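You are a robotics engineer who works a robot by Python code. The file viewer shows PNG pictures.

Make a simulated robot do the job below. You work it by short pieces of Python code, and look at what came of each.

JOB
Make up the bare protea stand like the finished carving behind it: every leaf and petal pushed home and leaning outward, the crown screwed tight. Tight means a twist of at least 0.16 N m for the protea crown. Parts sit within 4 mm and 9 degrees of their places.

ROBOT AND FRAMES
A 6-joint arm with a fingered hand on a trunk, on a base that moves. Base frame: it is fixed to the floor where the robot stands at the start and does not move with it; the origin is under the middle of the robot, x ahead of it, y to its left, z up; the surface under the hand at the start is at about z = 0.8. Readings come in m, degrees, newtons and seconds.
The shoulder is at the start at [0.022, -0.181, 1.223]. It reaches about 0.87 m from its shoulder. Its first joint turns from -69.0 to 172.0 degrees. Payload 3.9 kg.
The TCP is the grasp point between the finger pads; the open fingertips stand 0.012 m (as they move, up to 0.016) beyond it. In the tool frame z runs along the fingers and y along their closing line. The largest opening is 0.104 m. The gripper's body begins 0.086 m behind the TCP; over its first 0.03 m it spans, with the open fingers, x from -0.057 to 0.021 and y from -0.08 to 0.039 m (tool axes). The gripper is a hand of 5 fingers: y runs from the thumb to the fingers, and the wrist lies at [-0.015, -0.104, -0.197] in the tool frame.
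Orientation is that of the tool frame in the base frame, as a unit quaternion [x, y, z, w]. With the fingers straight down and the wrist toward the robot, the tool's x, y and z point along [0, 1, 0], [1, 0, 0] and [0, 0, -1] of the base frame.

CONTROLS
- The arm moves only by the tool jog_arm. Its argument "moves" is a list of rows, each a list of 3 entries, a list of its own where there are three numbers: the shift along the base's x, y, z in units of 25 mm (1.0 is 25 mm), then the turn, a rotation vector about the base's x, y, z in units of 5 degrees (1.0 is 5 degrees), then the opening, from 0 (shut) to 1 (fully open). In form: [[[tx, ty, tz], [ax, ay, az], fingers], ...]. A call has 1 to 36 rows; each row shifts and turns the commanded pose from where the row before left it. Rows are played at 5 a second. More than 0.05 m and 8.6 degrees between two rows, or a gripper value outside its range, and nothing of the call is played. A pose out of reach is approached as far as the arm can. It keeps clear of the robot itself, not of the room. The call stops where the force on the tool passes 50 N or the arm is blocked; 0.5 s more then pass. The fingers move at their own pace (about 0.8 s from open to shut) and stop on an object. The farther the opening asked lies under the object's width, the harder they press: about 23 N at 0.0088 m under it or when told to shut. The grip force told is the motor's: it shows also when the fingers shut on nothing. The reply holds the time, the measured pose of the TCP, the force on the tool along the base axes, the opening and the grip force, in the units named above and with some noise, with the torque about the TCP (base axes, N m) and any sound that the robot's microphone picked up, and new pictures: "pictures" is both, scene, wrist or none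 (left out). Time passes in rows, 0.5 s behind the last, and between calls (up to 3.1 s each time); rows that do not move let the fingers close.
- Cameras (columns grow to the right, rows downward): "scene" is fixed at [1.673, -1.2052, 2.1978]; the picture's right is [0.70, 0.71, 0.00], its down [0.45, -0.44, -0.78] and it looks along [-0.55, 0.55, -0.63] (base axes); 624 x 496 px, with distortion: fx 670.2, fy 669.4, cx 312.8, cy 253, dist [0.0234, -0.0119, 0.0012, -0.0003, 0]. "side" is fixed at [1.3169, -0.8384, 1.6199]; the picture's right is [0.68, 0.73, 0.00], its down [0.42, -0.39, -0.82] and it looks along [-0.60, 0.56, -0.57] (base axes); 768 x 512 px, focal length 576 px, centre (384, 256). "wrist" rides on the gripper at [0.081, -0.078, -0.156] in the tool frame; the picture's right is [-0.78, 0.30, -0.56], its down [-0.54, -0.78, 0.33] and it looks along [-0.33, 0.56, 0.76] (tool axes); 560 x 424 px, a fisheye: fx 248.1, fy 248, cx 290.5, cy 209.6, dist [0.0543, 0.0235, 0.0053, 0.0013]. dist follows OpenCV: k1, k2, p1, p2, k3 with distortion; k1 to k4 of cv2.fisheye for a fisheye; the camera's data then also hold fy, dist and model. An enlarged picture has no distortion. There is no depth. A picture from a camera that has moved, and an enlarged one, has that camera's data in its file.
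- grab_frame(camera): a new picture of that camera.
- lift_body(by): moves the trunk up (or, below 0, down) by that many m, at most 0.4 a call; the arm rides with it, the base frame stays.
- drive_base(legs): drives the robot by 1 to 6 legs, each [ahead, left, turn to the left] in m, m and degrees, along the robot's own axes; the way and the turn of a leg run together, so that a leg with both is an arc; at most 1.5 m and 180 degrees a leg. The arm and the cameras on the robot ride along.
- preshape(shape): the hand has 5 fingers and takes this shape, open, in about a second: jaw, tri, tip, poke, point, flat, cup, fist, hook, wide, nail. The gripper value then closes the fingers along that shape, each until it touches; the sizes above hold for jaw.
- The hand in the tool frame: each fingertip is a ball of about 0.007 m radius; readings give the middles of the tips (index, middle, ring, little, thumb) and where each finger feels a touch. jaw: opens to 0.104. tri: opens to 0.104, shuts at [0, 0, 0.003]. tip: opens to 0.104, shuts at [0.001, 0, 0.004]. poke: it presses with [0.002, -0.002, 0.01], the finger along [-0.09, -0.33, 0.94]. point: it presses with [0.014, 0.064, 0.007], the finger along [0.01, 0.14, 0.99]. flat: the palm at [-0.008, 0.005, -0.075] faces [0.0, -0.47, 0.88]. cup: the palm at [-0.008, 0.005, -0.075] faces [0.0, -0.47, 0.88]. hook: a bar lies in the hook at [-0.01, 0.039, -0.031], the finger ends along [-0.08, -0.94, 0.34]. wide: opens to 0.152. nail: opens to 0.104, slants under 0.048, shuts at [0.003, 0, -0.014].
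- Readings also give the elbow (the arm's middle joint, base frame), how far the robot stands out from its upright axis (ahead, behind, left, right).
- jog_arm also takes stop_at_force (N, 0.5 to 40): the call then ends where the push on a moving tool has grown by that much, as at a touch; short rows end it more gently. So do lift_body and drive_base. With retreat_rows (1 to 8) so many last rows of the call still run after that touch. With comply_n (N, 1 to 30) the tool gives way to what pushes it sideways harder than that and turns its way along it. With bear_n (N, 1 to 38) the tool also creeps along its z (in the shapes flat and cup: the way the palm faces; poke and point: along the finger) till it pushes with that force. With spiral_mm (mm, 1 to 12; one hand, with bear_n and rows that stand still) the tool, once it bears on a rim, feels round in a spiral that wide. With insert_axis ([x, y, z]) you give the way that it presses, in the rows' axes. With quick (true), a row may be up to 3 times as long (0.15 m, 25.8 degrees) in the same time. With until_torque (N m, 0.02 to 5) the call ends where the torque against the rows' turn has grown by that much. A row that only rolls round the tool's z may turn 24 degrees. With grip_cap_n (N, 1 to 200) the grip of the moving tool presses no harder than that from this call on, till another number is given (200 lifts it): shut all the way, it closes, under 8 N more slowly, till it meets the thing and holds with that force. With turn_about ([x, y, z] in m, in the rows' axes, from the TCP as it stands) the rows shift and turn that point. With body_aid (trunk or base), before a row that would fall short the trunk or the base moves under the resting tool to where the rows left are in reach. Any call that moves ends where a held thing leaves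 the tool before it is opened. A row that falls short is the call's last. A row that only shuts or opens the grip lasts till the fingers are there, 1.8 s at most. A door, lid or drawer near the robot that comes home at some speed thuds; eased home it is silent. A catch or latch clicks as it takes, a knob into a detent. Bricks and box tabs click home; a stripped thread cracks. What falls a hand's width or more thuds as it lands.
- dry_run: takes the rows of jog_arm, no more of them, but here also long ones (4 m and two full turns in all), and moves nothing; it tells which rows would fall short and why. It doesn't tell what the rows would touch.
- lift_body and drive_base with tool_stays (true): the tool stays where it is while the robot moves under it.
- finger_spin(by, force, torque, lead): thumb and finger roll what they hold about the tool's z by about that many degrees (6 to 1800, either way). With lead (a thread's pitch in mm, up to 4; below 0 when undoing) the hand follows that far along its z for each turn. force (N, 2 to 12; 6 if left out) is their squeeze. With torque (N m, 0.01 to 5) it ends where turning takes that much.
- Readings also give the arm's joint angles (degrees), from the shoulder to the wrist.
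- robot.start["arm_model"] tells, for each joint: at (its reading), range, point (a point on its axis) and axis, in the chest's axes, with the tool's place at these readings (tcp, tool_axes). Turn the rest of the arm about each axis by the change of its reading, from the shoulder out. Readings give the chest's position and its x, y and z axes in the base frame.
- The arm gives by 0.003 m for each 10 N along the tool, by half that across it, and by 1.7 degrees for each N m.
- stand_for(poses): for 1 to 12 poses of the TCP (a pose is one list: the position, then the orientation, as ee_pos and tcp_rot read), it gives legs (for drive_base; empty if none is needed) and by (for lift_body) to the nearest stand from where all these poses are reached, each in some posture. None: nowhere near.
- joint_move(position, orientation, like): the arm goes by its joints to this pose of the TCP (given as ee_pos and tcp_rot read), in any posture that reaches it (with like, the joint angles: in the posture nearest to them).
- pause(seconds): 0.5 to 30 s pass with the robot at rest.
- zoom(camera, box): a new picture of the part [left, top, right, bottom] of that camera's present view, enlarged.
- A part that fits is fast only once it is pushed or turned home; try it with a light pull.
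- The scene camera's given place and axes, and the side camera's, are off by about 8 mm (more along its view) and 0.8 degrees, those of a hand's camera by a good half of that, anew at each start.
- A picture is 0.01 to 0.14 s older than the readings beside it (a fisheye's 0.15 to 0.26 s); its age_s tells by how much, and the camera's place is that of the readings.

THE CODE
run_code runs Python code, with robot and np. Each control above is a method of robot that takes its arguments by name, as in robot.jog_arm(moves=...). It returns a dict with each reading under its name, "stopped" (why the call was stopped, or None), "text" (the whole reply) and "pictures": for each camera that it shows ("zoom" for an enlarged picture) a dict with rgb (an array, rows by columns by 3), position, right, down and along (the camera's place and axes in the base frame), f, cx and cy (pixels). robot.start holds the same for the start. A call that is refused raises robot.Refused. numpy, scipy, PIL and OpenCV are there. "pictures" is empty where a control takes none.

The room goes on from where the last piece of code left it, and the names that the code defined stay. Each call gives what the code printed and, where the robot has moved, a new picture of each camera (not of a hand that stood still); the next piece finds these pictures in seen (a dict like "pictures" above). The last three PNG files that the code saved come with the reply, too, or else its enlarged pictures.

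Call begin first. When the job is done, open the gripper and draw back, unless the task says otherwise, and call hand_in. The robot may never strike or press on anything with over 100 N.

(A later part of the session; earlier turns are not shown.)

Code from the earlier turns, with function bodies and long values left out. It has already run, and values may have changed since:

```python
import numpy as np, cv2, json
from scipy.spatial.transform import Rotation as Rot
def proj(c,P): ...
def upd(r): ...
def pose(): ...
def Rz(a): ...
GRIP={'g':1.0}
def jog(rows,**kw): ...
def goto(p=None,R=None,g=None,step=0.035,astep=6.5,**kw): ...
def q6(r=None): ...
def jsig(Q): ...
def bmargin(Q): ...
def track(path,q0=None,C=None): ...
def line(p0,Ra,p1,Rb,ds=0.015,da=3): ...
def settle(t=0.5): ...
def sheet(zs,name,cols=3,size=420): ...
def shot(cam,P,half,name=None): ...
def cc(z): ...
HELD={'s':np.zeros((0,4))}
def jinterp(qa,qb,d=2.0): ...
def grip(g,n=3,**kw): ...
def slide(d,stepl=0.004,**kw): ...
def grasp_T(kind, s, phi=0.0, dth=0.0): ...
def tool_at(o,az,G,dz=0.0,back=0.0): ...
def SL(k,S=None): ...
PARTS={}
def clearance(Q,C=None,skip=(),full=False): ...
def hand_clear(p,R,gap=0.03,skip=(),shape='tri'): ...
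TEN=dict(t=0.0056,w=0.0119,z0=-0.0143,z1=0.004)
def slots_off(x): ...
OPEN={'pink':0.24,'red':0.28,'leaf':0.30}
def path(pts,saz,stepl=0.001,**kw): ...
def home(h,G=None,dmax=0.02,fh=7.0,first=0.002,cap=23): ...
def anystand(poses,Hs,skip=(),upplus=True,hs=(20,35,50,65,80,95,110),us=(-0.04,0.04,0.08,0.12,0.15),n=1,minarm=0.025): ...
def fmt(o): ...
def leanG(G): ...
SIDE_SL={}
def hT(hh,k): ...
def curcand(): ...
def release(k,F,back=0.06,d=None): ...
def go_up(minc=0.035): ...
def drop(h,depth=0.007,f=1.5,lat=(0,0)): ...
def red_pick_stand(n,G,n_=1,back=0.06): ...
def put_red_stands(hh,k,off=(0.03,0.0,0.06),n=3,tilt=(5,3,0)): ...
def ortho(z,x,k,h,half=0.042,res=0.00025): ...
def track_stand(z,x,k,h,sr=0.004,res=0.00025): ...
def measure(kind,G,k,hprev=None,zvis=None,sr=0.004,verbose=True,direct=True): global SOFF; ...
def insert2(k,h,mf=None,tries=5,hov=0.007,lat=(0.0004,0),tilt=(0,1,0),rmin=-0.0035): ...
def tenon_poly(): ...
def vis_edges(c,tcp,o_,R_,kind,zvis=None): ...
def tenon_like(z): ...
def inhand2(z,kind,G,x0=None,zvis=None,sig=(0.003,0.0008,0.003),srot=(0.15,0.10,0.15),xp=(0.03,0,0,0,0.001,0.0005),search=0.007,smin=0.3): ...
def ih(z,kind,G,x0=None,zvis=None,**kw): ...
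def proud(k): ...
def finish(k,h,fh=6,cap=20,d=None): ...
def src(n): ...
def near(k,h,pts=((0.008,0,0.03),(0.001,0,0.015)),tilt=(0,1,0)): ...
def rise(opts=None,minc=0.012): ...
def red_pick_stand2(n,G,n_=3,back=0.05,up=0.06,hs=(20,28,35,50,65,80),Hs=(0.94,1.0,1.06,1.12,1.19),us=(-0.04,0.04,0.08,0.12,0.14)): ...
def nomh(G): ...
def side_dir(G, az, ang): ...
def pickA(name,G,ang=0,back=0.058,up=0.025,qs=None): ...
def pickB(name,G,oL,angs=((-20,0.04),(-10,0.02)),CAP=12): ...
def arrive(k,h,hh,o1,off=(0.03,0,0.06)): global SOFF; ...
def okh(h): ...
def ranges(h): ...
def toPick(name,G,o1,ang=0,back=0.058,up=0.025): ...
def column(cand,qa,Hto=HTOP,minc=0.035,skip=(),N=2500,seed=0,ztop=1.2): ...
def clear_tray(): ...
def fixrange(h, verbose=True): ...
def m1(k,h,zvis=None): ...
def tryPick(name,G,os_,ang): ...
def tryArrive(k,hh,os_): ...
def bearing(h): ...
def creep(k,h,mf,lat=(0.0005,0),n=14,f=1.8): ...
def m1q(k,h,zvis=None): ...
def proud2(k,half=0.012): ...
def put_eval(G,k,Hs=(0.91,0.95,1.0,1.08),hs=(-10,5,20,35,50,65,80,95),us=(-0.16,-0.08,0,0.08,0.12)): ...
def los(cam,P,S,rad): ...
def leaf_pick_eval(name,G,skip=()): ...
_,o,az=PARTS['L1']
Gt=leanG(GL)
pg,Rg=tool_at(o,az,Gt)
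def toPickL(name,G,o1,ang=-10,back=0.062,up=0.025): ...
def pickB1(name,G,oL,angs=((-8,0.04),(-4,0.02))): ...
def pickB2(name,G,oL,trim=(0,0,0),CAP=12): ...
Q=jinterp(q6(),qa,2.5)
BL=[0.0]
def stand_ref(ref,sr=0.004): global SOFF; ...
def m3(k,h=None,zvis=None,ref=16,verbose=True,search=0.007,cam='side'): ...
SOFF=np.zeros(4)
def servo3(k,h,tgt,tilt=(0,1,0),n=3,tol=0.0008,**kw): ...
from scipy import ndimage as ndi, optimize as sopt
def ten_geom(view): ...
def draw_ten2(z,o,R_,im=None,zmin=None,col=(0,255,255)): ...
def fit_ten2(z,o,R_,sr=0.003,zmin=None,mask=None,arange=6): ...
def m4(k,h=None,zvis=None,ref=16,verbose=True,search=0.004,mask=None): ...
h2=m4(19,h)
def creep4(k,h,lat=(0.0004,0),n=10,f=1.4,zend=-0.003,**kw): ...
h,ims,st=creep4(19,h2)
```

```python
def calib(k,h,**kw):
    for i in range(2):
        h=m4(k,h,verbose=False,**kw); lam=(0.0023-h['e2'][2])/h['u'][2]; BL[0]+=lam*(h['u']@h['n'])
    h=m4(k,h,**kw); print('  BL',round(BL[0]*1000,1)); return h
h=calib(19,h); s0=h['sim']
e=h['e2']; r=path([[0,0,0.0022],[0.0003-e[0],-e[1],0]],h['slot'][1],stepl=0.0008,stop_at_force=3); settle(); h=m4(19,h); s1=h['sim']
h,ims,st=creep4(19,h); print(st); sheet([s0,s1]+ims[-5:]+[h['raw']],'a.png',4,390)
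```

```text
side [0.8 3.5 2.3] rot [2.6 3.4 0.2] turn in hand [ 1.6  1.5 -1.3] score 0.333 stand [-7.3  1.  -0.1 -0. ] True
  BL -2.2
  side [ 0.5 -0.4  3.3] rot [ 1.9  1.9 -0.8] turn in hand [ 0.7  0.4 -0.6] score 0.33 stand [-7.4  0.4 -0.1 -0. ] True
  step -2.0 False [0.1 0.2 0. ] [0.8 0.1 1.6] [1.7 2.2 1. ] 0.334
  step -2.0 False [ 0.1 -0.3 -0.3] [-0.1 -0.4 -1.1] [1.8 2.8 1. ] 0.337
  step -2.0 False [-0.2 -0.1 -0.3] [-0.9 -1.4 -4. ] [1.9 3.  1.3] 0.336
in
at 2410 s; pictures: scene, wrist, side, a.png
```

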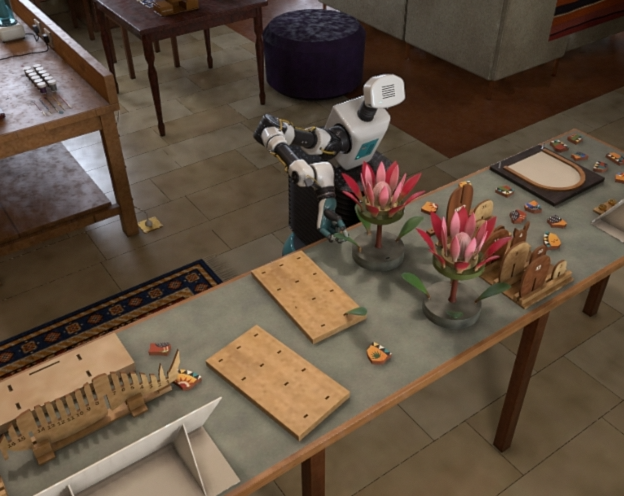

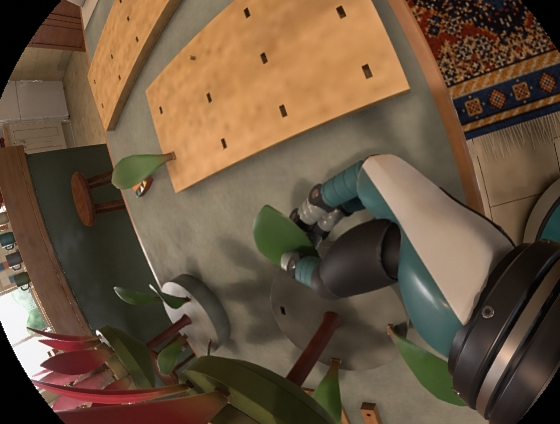

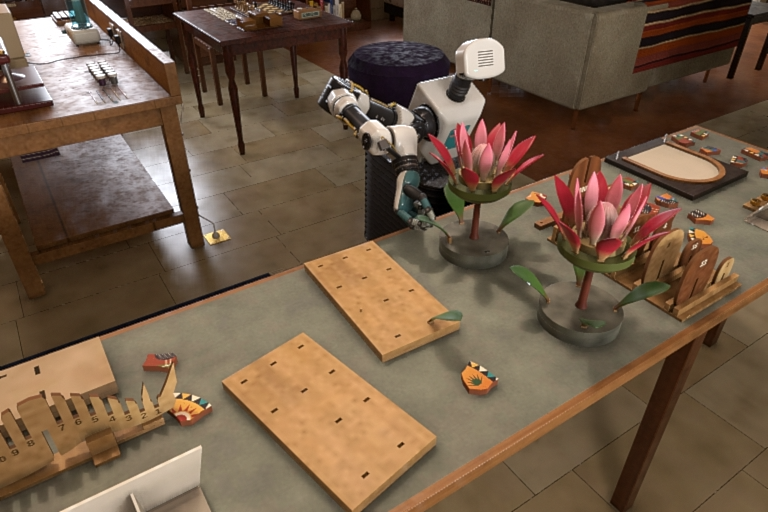

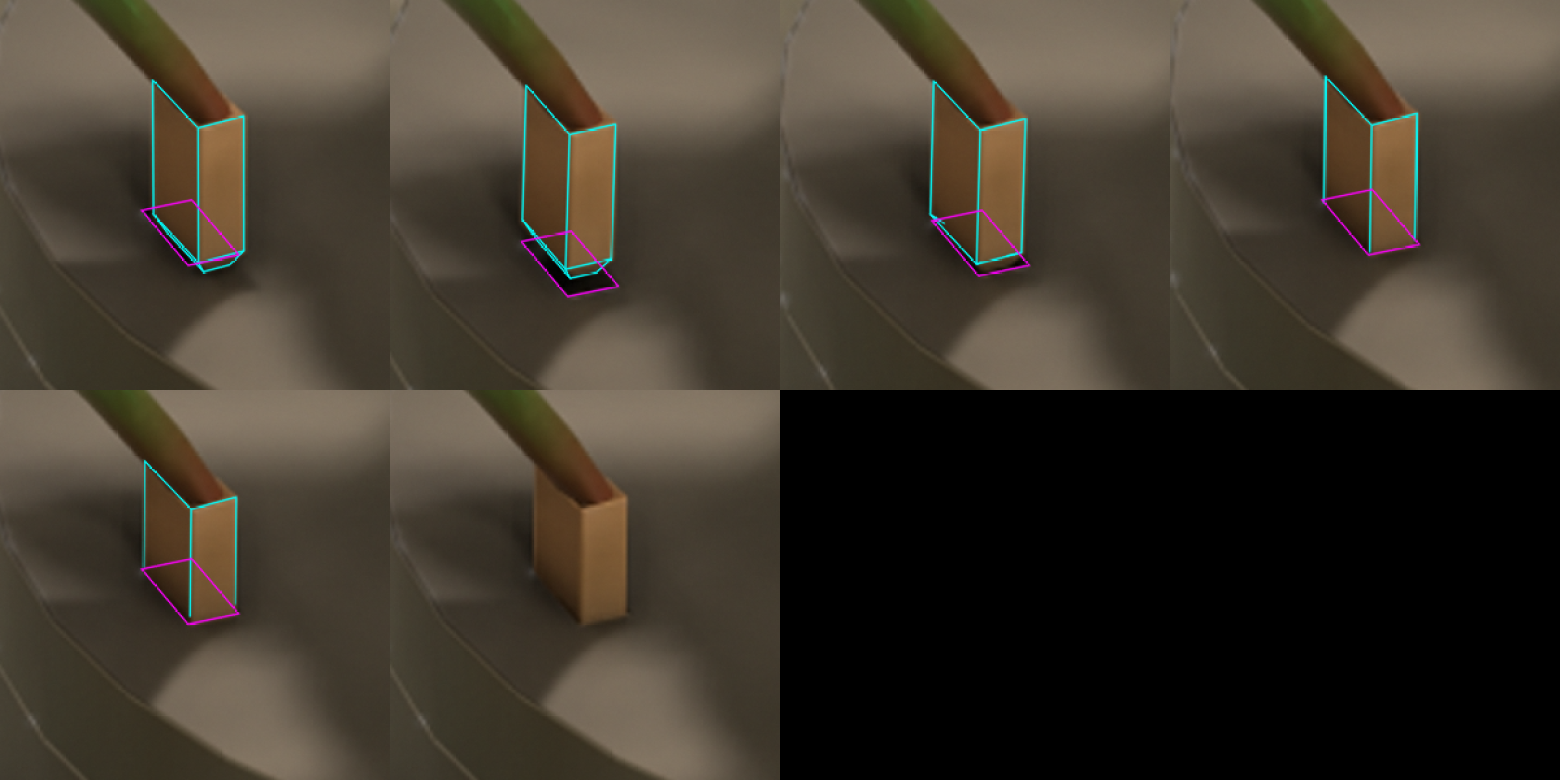

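```python
F=home(h,fh=6.5,cap=20,first=0.003); sheet(proud2(19),'a.png',2,700)
```

```text
home 3.0:[0.4, -0.8, 1.2] 3.5:[0.8, -0.4, 1.0] 5.7:[1.3, -0.3, 1.8] 7.5:[2.1, 0.0, 2.0] 7.4:[2.3, 1.0, 3.9] 7.9:[3.3, 0.7, 6.5]
at 2419 s; pictures: scene, wrist, side, a.png
```

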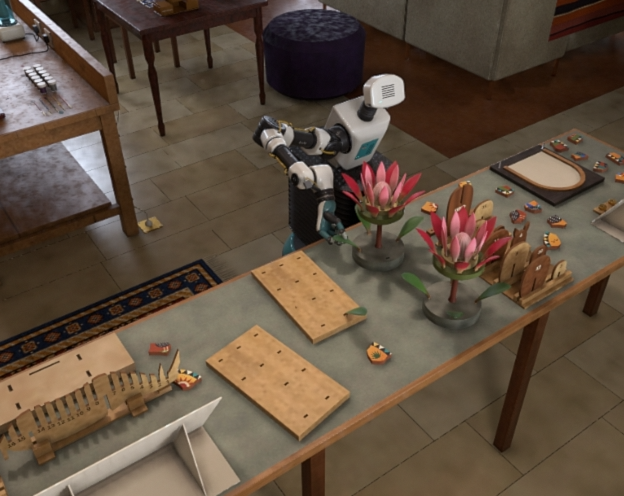

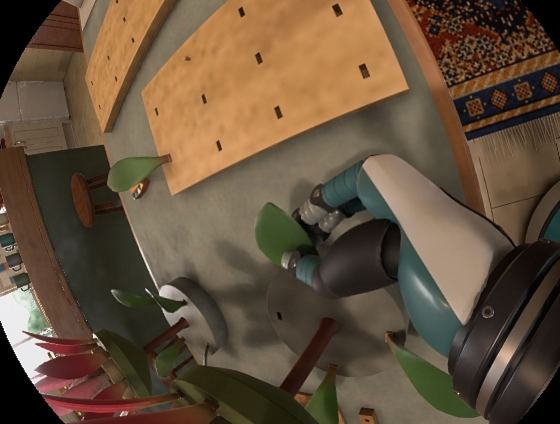

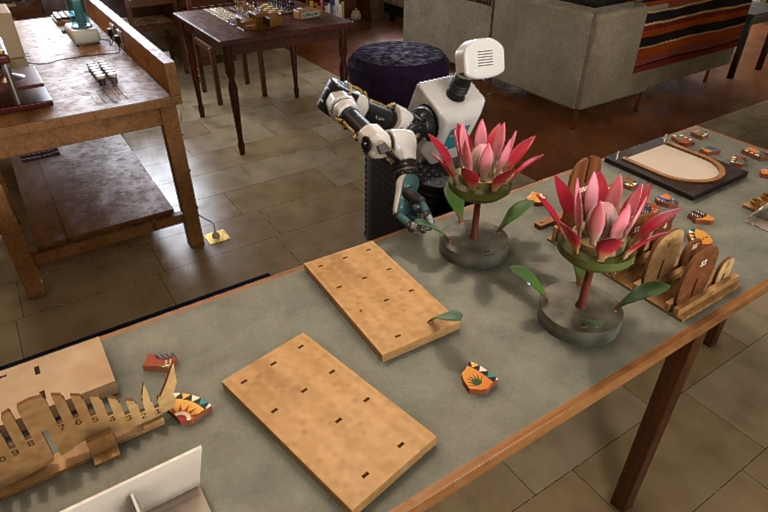

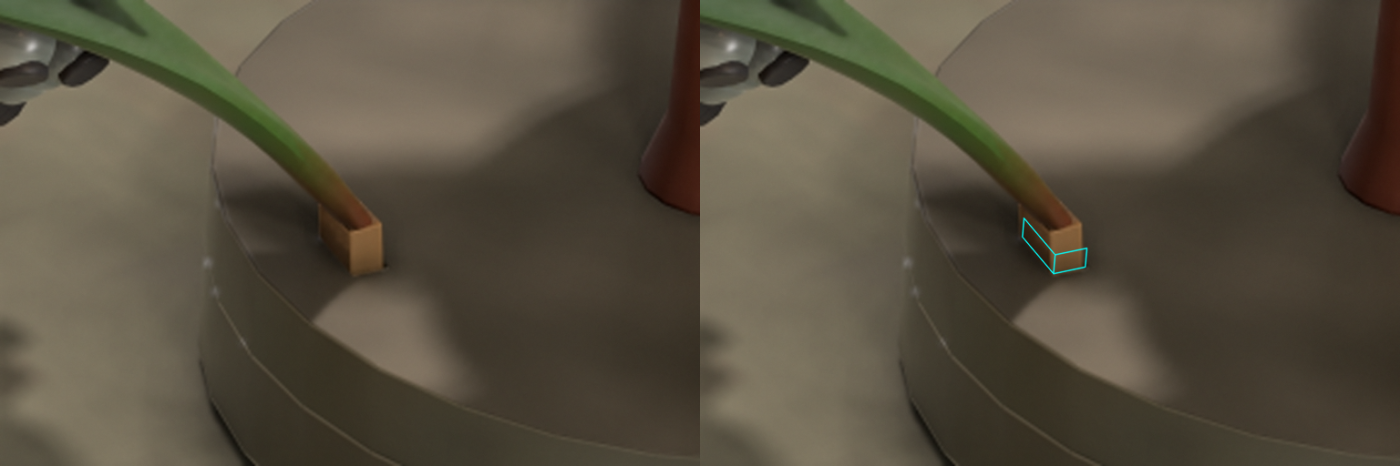

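```python
saz=h['slot'][1]; so=h['slot'][0]
def force(): return Rz(saz).inv().apply(settle()['mean force']).round(1)
path([[0,0,0.0015]],saz,stepl=0.0008); print(force())
p,R=pose(); w=Rz(saz).apply([0,-np.radians(3),0]); dRw=Rot.from_rotvec(w); piv=so+[0,0,-0.005]
dp=dRw.apply(p-piv)-(p-piv); print(Rz(saz).inv().apply(dp)*1000)
n=4; r=jog([[list(dp/n/0.025),list(np.degrees(w)/n/5),GRIP['g']] for i in range(n)],stop_at_force=4); print(force())
i1=proud2(19)[1]
F=home(h,fh=7,cap=20,first=0.001); sheet([i1,proud2(19)[1]],'a.png',2,700)
```

```text
[2.6 0.5 4.4]
[-3.1668  0.      2.4543]
[2.9 0.6 3.6]
  home 0.5:[4.4, 0.5, 6.5] 2.9:[5.0, 1.0, 7.9]
at 2426 s; pictures: scene, wrist, side, a.png
```

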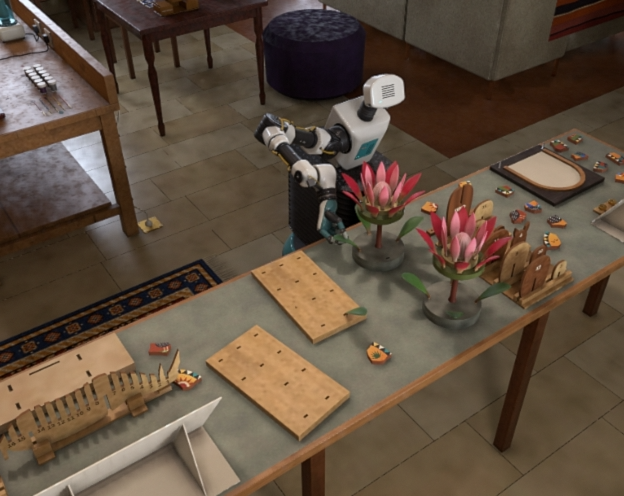

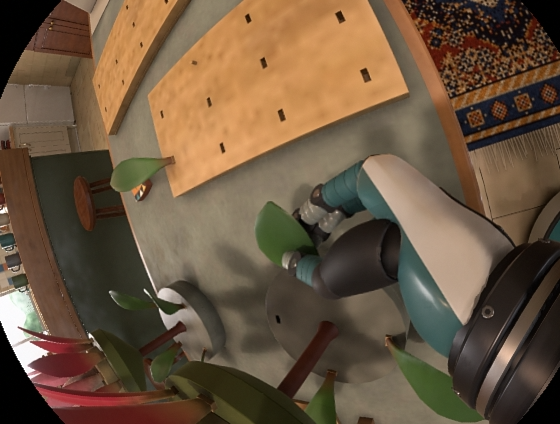

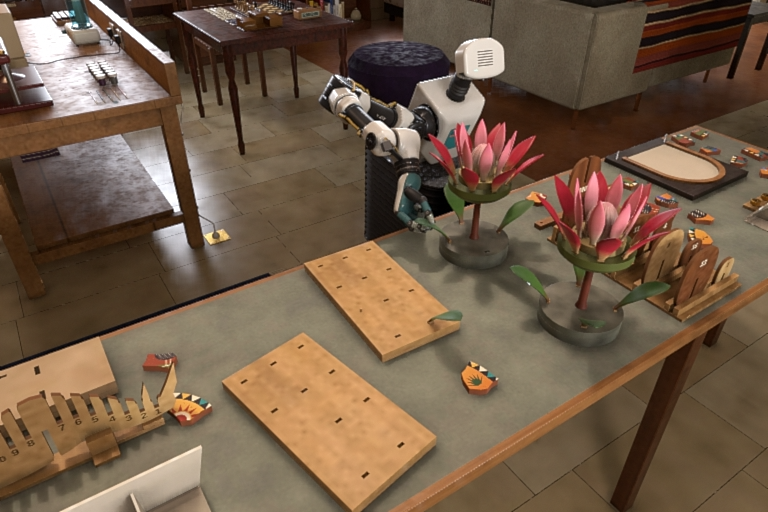

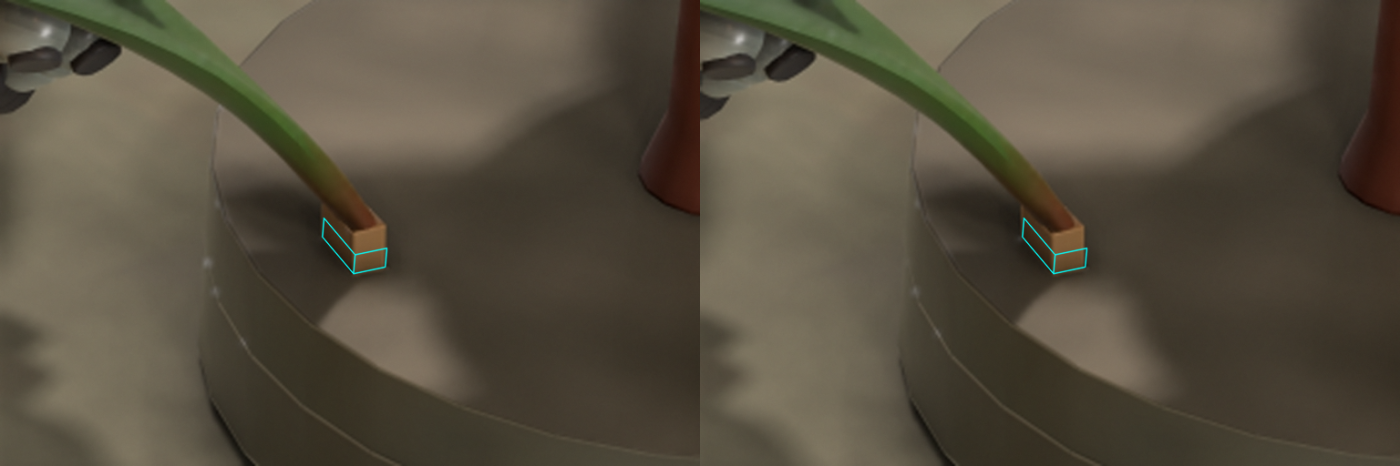

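```python
def force(t=1.0): r=upd(robot.pause(seconds=t)); return Rz(saz).inv().apply(r.get('mean force',r['ft_force'])).round(2)
grip(0,2,grip_cap_n=12)
def null(n=8,tol=0.35):
    for i in range(n):
        F=force(); print('   F',F)
        if np.abs(F).max()<tol: break
        path([np.clip(F*[0.00028,0.0004,0.00033],-0.0015,0.0015)],saz,stepl=0.001)
    return F
F=null(); h=m4(19,h,zvis=-0.003); sheet([h['sim'],h['raw']],'a.png',2,600)
```

```text
F [3.6  0.16 5.72]
   F [0.38 0.51 1.33]
   F [-0.06  0.36  0.25]
   F [-0.47 -0.34 -0.07]
   F [-0.18  0.04 -0.04]
  side [ -0.8  -2.1 -13. ] rot [1.1 1.6 3. ] turn in hand [-1.   4.7  0.7] score 0.313 stand [-9.   1.1 -0.1 -0. ] True
at 2434 s; pictures: scene, wrist, side, a.png
```

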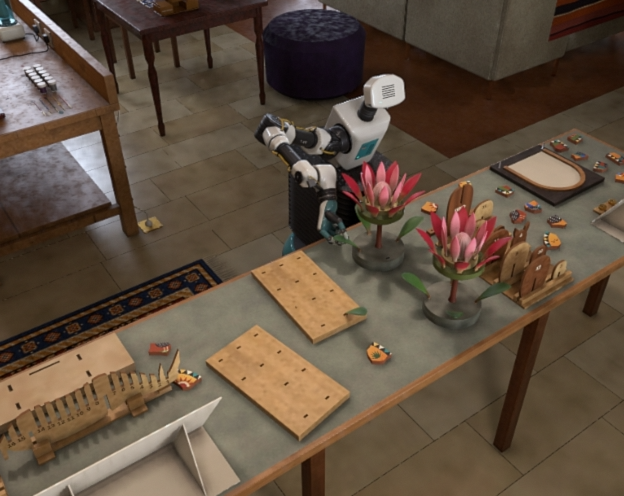

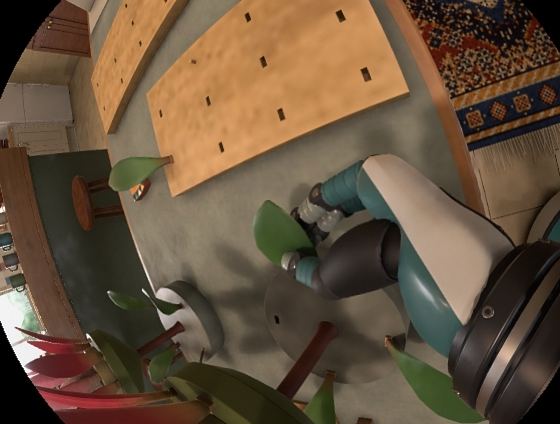

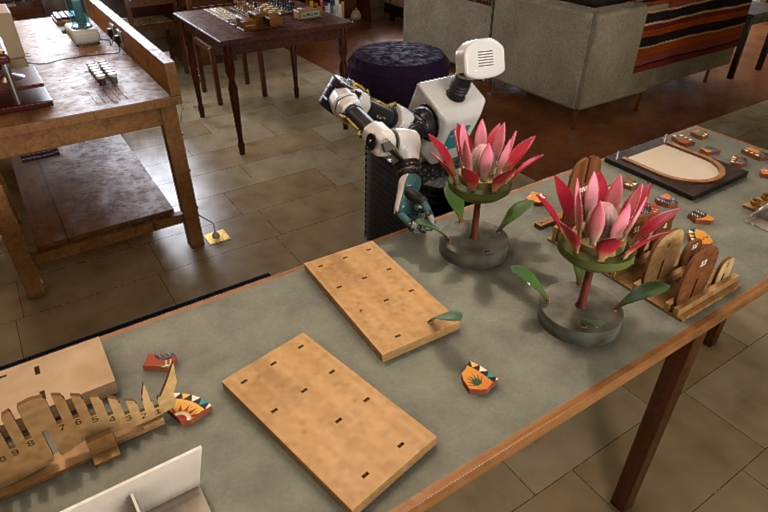

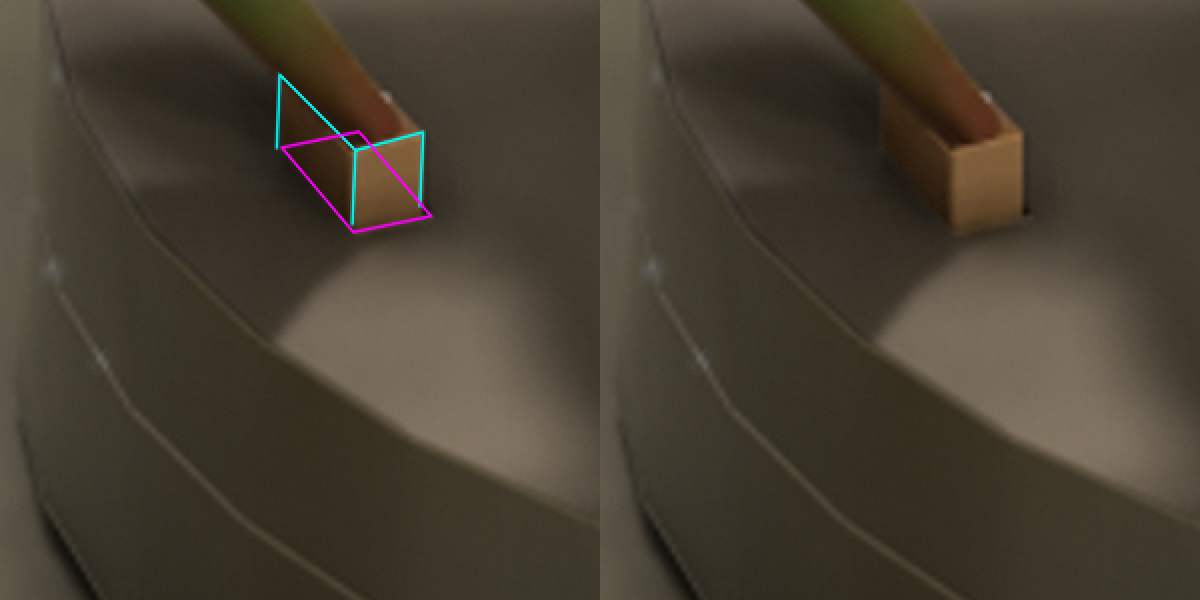

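```python
m_=np.array([-0.77,0,0.63]); ims=[]
def top_h(k):
    # how far the tenon's top stands over the surface, from the side (the tenon is in the slot)
    so_,saz_=SL(k); Ps=SIDE_SL[k]; z=shot('side',Ps+[0,0,0.004],0.03); c=cc(z); best=None
    for dz in (0,0.002,0.004,0.006):
        sh,th,sc_,ppm=fit_ten2(z,Ps+[0,0,dz],Rz(saz_),sr=0.0012,zmin=0.0006-dz)
        if best is None or sc_>best[0]: best=(sc_,dz,sh,th)
    sc_,dz,sh,th=best; J=(proj(c,Ps+[0,0,dz+0.001])[0]-proj(c,Ps+[0,0,dz])[0])/0.001; up=dz+J@sh/(J@J)
    im=draw_ten2(z,Ps,Rz(saz_),zmin=0); H_,W_=im.shape[:2]; return round(up*1000,1),round(np.degrees(th),1),im[H_//2-110:H_//2+110,W_//2-110:W_//2+110]
for d in (m_*0.003,[0,0,-0.001],[0,0,-0.001],m_*0.0015,[0,0,-0.001],[0,0,-0.001]):
    r=path([d],saz,stepl=0.0008,stop_at_force=4); F=force(0.6); t_=top_h(19); print(np.round(np.array(d)*1000,1),F,t_[:2]); ims.append(t_[2])
    if F[2]>4: break
sheet(ims,'a.png',3,420)
```

```text
[-2.3  0.   1.9] [ 0.1  -0.24  0.02] (np.float64(4.6), np.float64(-2.1))
[ 0.  0. -1.] [ 0.45 -0.14  0.22] (np.float64(4.6), np.float64(-2.1))
[ 0.  0. -1.] [ 0.36 -0.15  1.09] (np.float64(3.8), np.float64(-2.7))
[-1.2  0.   0.9] [ 0.31 -0.12  0.15] (np.float64(3.4), np.float64(-2.4))
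[ 0.  0. -1.] [ 0.57 -0.02  0.05] (np.float64(3.3), np.float64(-2.1))
[ 0.  0. -1.] [1.12 0.18 1.7 ] (np.float64(2.8), np.float64(-1.9))
at 2442 s; pictures: scene, wrist, side, a.png
```

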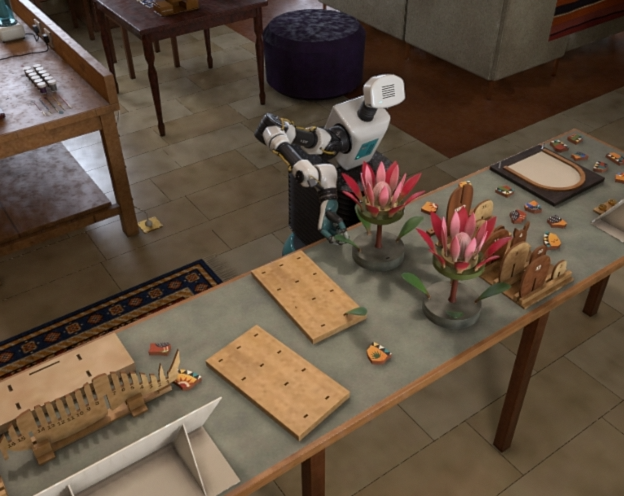

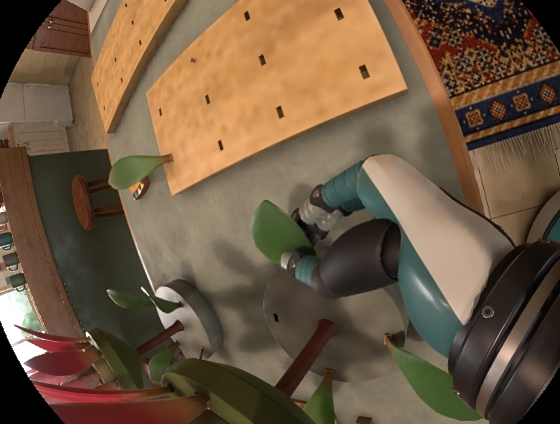

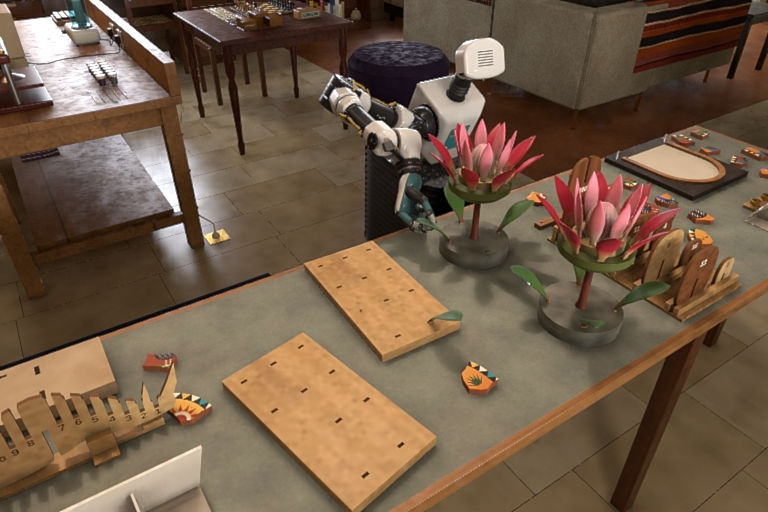

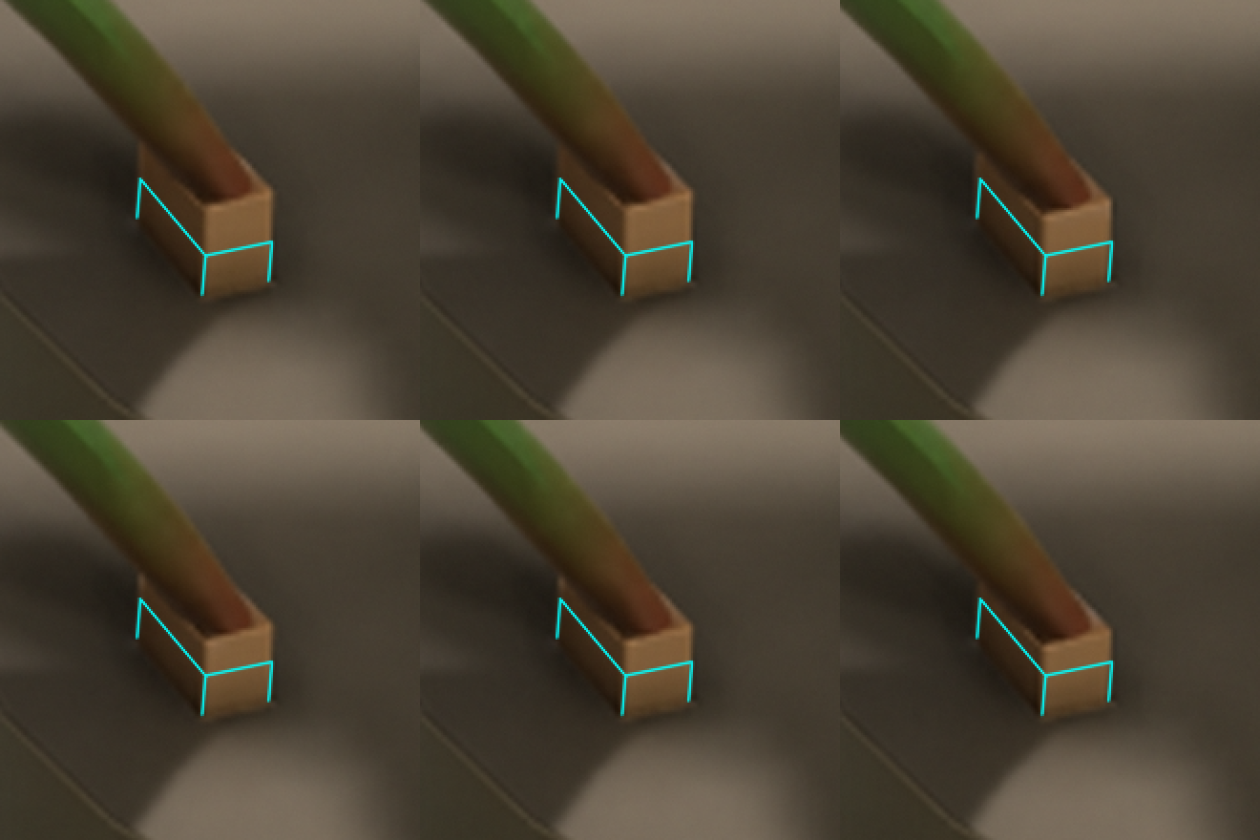

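```python
def tip_about(k,ang,axis=(0,1,0),n=4):
    so_,saz_=slots_off(SOFF)[k]; p,R=pose(); w=Rz(saz_).apply(np.array(axis)*np.radians(ang)); piv=so_+[0,0,-0.005]; dp=Rot.from_rotvec(w).apply(p-piv)-(p-piv)
    return jog([[list(dp/n/0.025),list(np.degrees(w)/n/5),GRIP['g']] for i in range(n)],stop_at_force=4)
ims=[]; path([[0,0,0.0005]],saz,stepl=0.0008); tip_about(19,-2.5); F=force(0.6); t_=top_h(19); print(F,t_[:2]); ims.append(t_[2])
for i in range(7):
    d=[np.clip(F[0]-0.3*F[2],-1,1)*0.0004,np.clip(F[1],-1,1)*0.0004,-0.0008]
    r=path([d],saz,stepl=0.0009,stop_at_force=5); F=force(0.6); t_=top_h(19); print(np.round(np.array(d)*1000,1),F,t_[:2]); ims.append(t_[2])
    if F[2]>3.5: break
sheet(ims,'a.png',4,380)
```

```text
[ 0.74 -0.25 -0.01] (np.float64(1.9), np.float64(0.2))
[ 0.3 -0.1 -0.8] [0.33 0.03 0.88] (np.float64(1.9), np.float64(-0.5))
[ 0.   0.  -0.8] [ 0.11 -0.04  0.57] (np.float64(1.9), np.float64(-0.3))
[-0.  -0.  -0.8] [1.13 0.32 1.13] (np.float64(1.6), np.float64(-0.2))
[ 0.3  0.1 -0.8] [0.78 0.05 1.26] (np.float64(1.2), np.float64(-1.5))
[ 0.2  0.  -0.8] [ 1.26 -0.43  2.01] (np.float64(0.7), np.float64(-1.7))
[ 0.3 -0.2 -0.8] [ 2.14 -0.17  3.51] (np.float64(0.6), np.float64(-1.4))
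at 2451 s; pictures: scene, wrist, side, a.png
```

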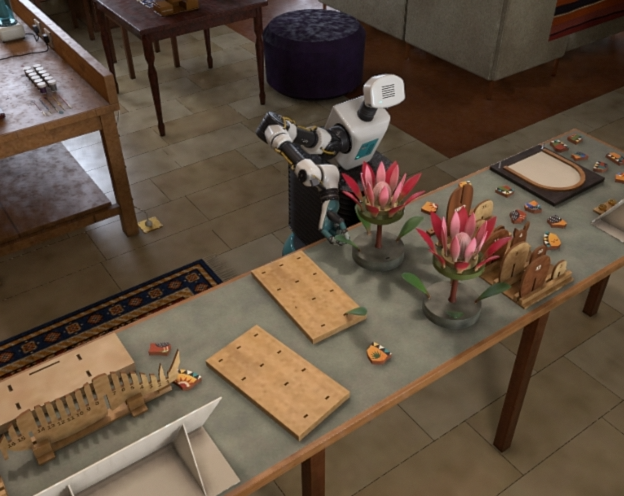

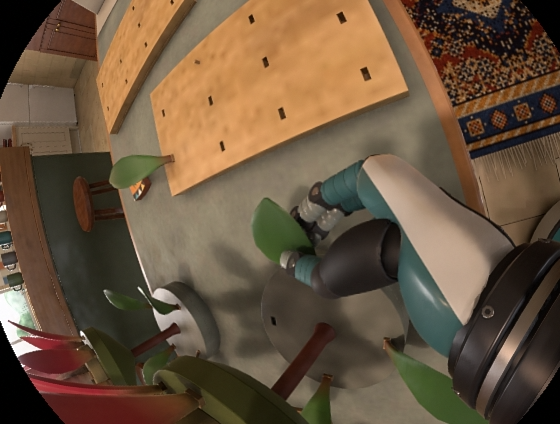

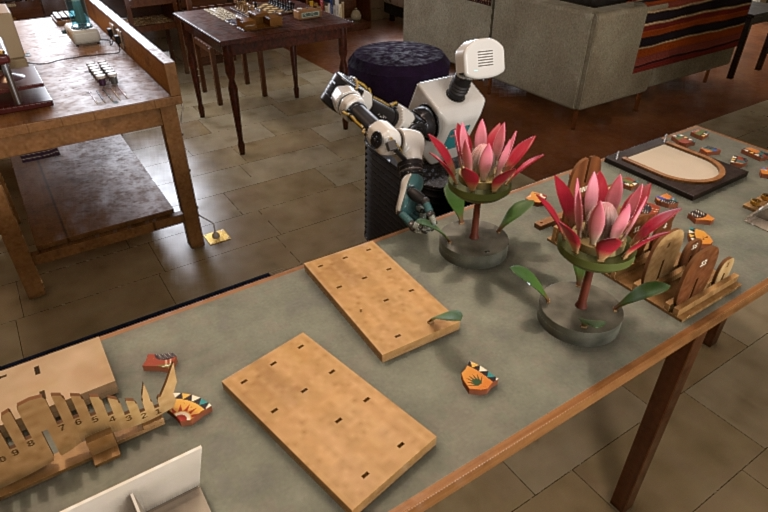

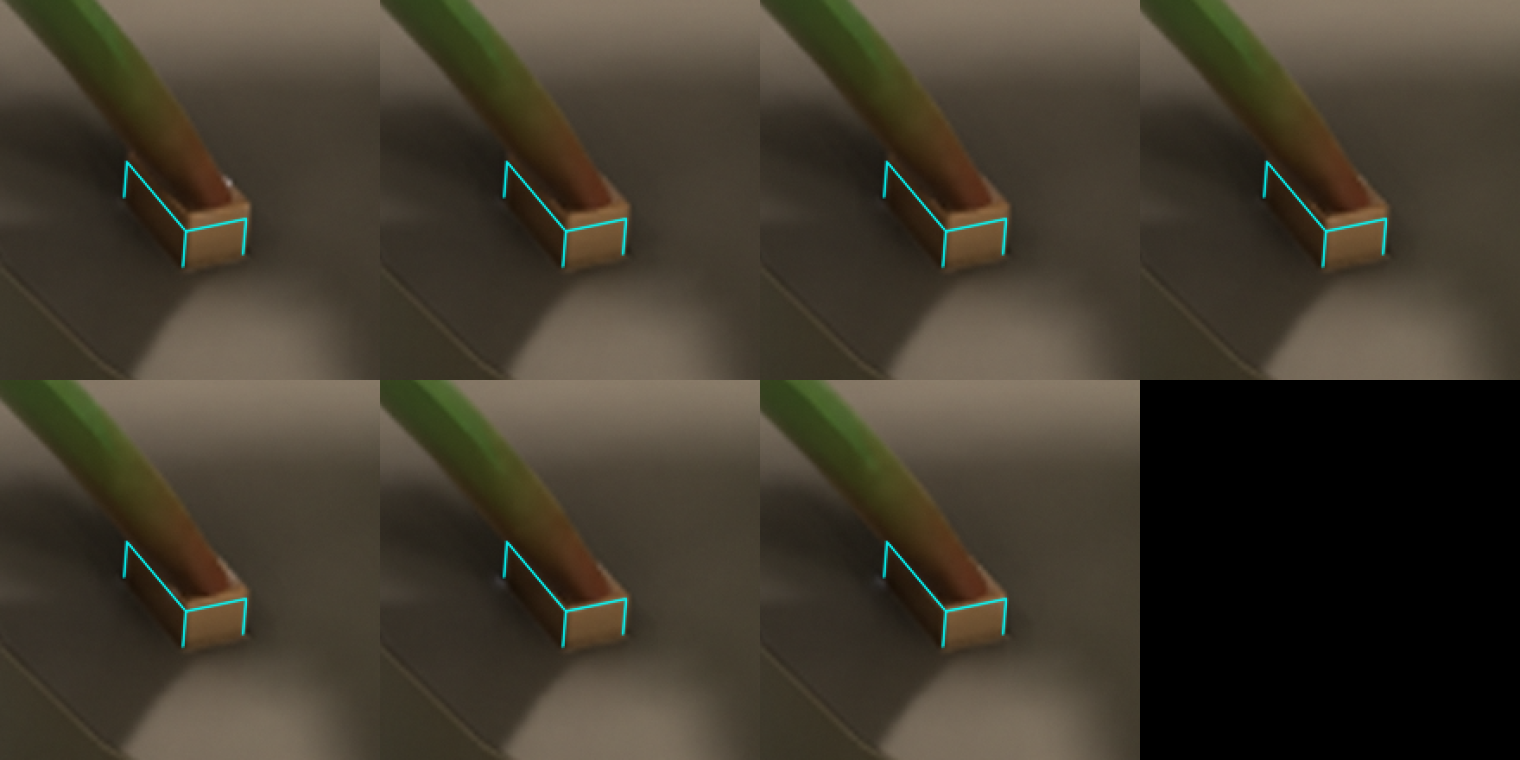

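```python
ims=[]
for d in (m_*0.0015,[0,0,-0.001],[0,0,-0.001]):
    r=path([d],saz,stepl=0.0008,stop_at_force=5); F=force(0.6); t_=top_h(19); print(np.round(np.array(d)*1000,1),F,t_[:2])
ims.append(t_[2])
null(4,0.6)
OPEN['leaf']=0.32; release(19,np.zeros(3),back=0.062)
for k_ in (19,18,17): t_=top_h(k_); print(k_,t_[:2]); ims.append(t_[2])
sheet(ims,'a.png',4,380)
```

```text
[-1.2  0.   0.9] [2.65 0.08 2.6 ] (np.float64(0.8), np.float64(-1.5))
[ 0.  0. -1.] [3.77 0.08 4.12] (np.float64(0.7), np.float64(-1.7))
[ 0.  0. -1.] [ 3.2  -0.53  5.38] (np.float64(0.7), np.float64(-2.0))
   F [3.11 0.33 4.86]
   F [ 2.3  -0.47  3.58]
   F [ 0.31 -0.    1.01]
   F [-0.22  0.17  0.48]
  retreat [0. 0. 0.] [(0.0446, 'sbase'), (0.0516, 'table'), (0.0617, 'bowl')]
19 (np.float64(0.1), np.float64(-3.1))
18 (np.float64(-0.3), np.float64(0.0))
17 (np.float64(-0.3), np.float64(-0.6))
at 2466 s; pictures: scene, wrist, side, a.png
```

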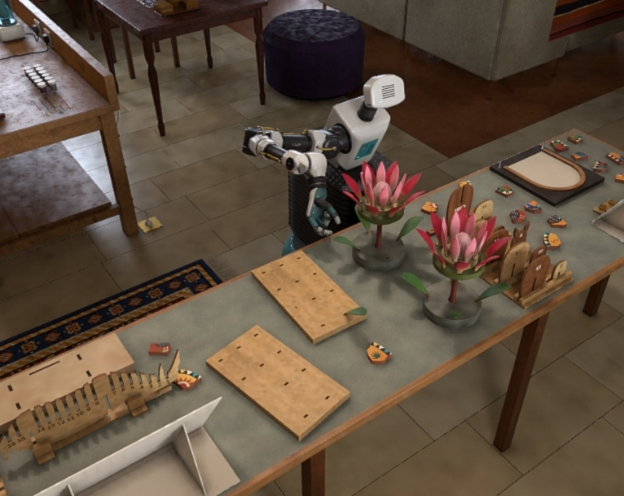

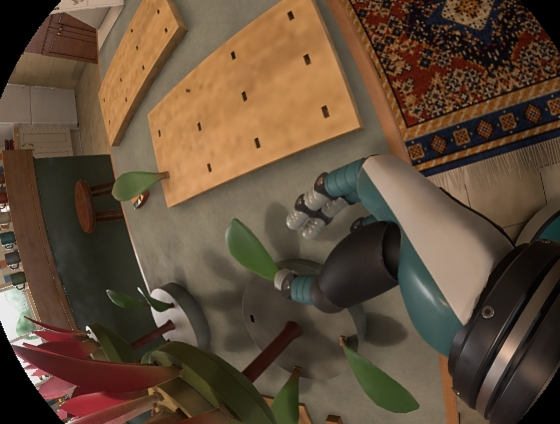

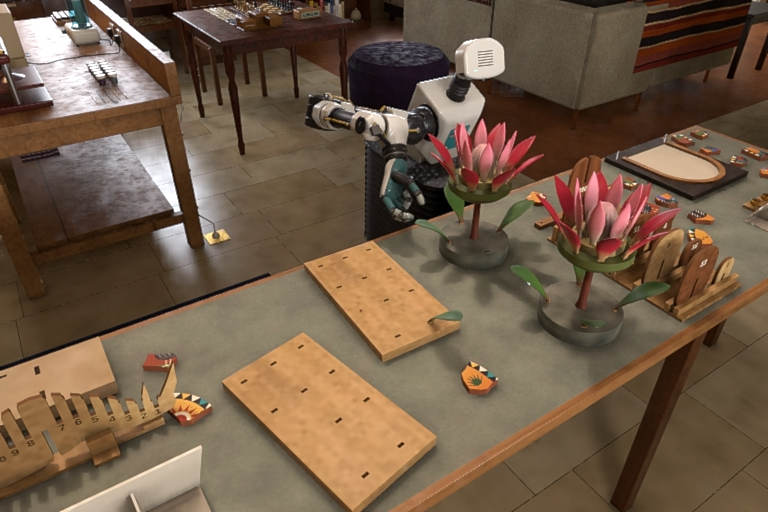

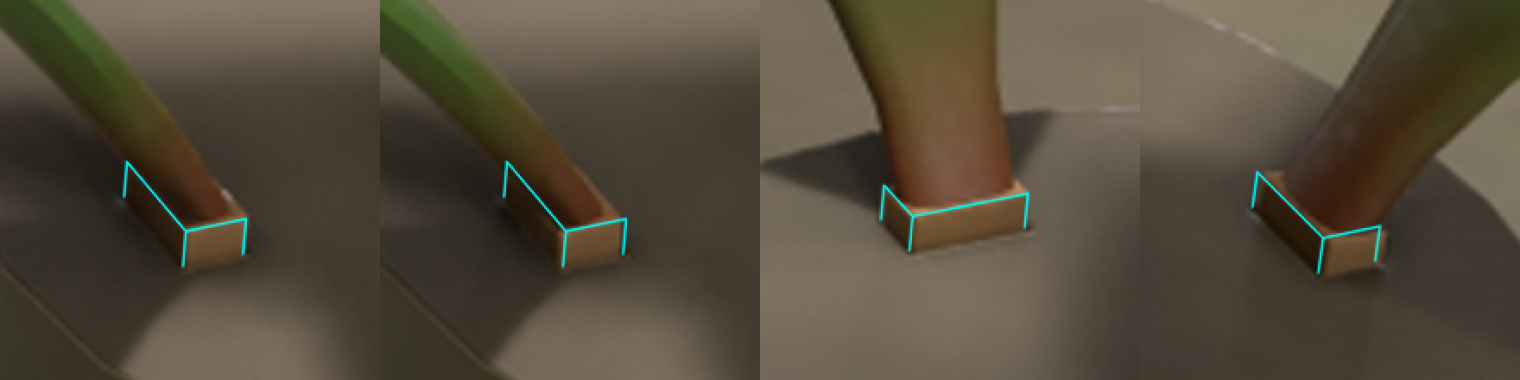

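```python
print(clearance(q6(),full=True))
p,R=pose(); d=Rz(saz).apply([0.03,-0.02,0.015]); Q=track(line(p,R,p+d,R)); print(clearance(Q,full=True),clearance(Q[-1]),bmargin(Q).min(),jsig(Q).min()); assert clearance(Q)[0]>0.018
r=slide(d,0.006,stop_at_force=3); assert not r['stopped']; settle()
go_up(0.06)
GL2=grasp_T('leaf',.58,68); _,o,az=PARTS['L0']; Gt=leanG(GL2); pg,Rg=tool_at(o,az,Gt); print(hand_clear(pg,Rg,gap=0.032,skip=['L0']))
oL0=anystand([(pg,Rg),tool_at(o,az,Gt,back=0.06),tool_at(o,az,Gt,dz=0.07),tool_at(o,az,Gt,back=0.06,dz=0.06)],(0.94,1.0,1.06),skip=['L0'],hs=(5,12,20,28,35),us=(0.04,0.08,0.12),n=4,minarm=0.05)
for x in oL0: print(fmt([x]))
fm=toPickL('L0',GL2,oL0[0],ang=-15)
```

```text
[(0.0336, 'L1'), (0.0681, 'table'), (0.0711, 't1')]
Traceback (most recent call last):
  File "code286", line 2, in <module>
    p,R=pose(); d=Rz(saz).apply([0.03,-0.02,0.015]); Q=track(line(p,R,p+d,R)); print(clearance(Q,full=True),clearance(Q[-1]),bmargin(Q).min(),jsig(Q).min()); assert clearance(Q)[0]>0.018
                                                                                     ~~~~~~~~~^^^^^^^^^^^^^
  File "code62", line 57, in clearance
    def clearance(Q,C=None,skip=(),full=False): return clear_S(*spheres(Q,C),skip,full)
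                                                                ~~~~~~~^^^^^
  File "code62", line 53, in spheres
    Cp,Cr=C or chest(); p,R,P,A=bfk(np.atleast_2d(Q)); H=np.r_[HS,HELD['s']]
                                ~~~^^^^^^^^^^^^^^^^^^
  File "code8", line 8, in bfk
    M=brodr(AX[i],np.radians(Q[:,k]-AT[i])); t=t+np.einsum('nij,nj->ni',R,PT[i]-M@PT[i]); R=R@M
                             ~~~~~~^~~~~~
TypeError: unsupported operand type(s) for -: 'NoneType' and 'float'
at 2466 s; pictures: none, as the robot has not moved
```

```python
print(q6(),bmargin(q6()[None]),jsig(q6()[None]))
for mc in (0.07,0.06,0.05):
    col=column(curcand(),q6(),minc=mc)
    if col is not None: break
print(mc,col); Q=jinterp(q6(),col[0],2.5); print([round(clearance(q_)[0],3) for q_ in Q],jsig(Q).round(3))
```

```text
[ 36.9 110.2  92.3 -89.4  58.2 -27.1] [36.8] [0.0525]
0.07 (array([ 37.4135, 115.6946,  83.0866, -92.6423,  62.032 , -24.5631]), array([-25.6173, 135.0845,  60.062 , -60.3243,  41.3541, -32.65  ]))
[0.034, 0.044, 0.055, 0.072, 0.092] [0.052 0.056 0.06  0.063 0.067]
at 2466 s; pictures: none, as the robot has not moved
```

```python
go_up(0.07)
GL2=grasp_T('leaf',.58,68); _,o,az=PARTS['L0']; Gt=leanG(GL2); pg,Rg=tool_at(o,az,Gt); print(hand_clear(pg,Rg,gap=0.032,skip=['L0']))
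oL0=anystand([(pg,Rg),tool_at(o,az,Gt,back=0.06),tool_at(o,az,Gt,dz=0.07),tool_at(o,az,Gt,back=0.06,dz=0.06)],(0.94,1.0,1.06),skip=['L0'],hs=(5,12,20,28,35),us=(0.04,0.08,0.12),n=4,minarm=0.05)
for x in oL0: print(fmt([x]))
fm=toPickL('L0',GL2,oL0[0],ang=-15)
```

```text
[(0.0146, 't1'), (0.0217, 'toy'), (0.0231, 'table')]
1.00 [0.12, 0.05, 12.0, 1.0] [-18, 121, 84, 4, 52, -147] 0.078 t2
0.98 [0.12, 0.05, 12.0, 0.94] [1, 116, 86, -9, 58, -134] 0.076 t2
0.94 [0.12, -0.1, 20.0, 0.94] [2, 121, 96, -7, 42, -125] 0.077 t2
0.94 [0.08, -0.02, 20.0, 1.0] [-19, 120, 81, 5, 49, -143] 0.077 t2
down (0.042296685553523436, 'L0')
[(0.0273, 'L0'), (0.0315, 'toy'), (0.0469, 'table')] 21.2 0.07
[  4.1 -10.1   2.7  -2.6   0.4   0.9] [53, 47] 0.69
at 2495 s; pictures: scene, wrist, side, a.png
```

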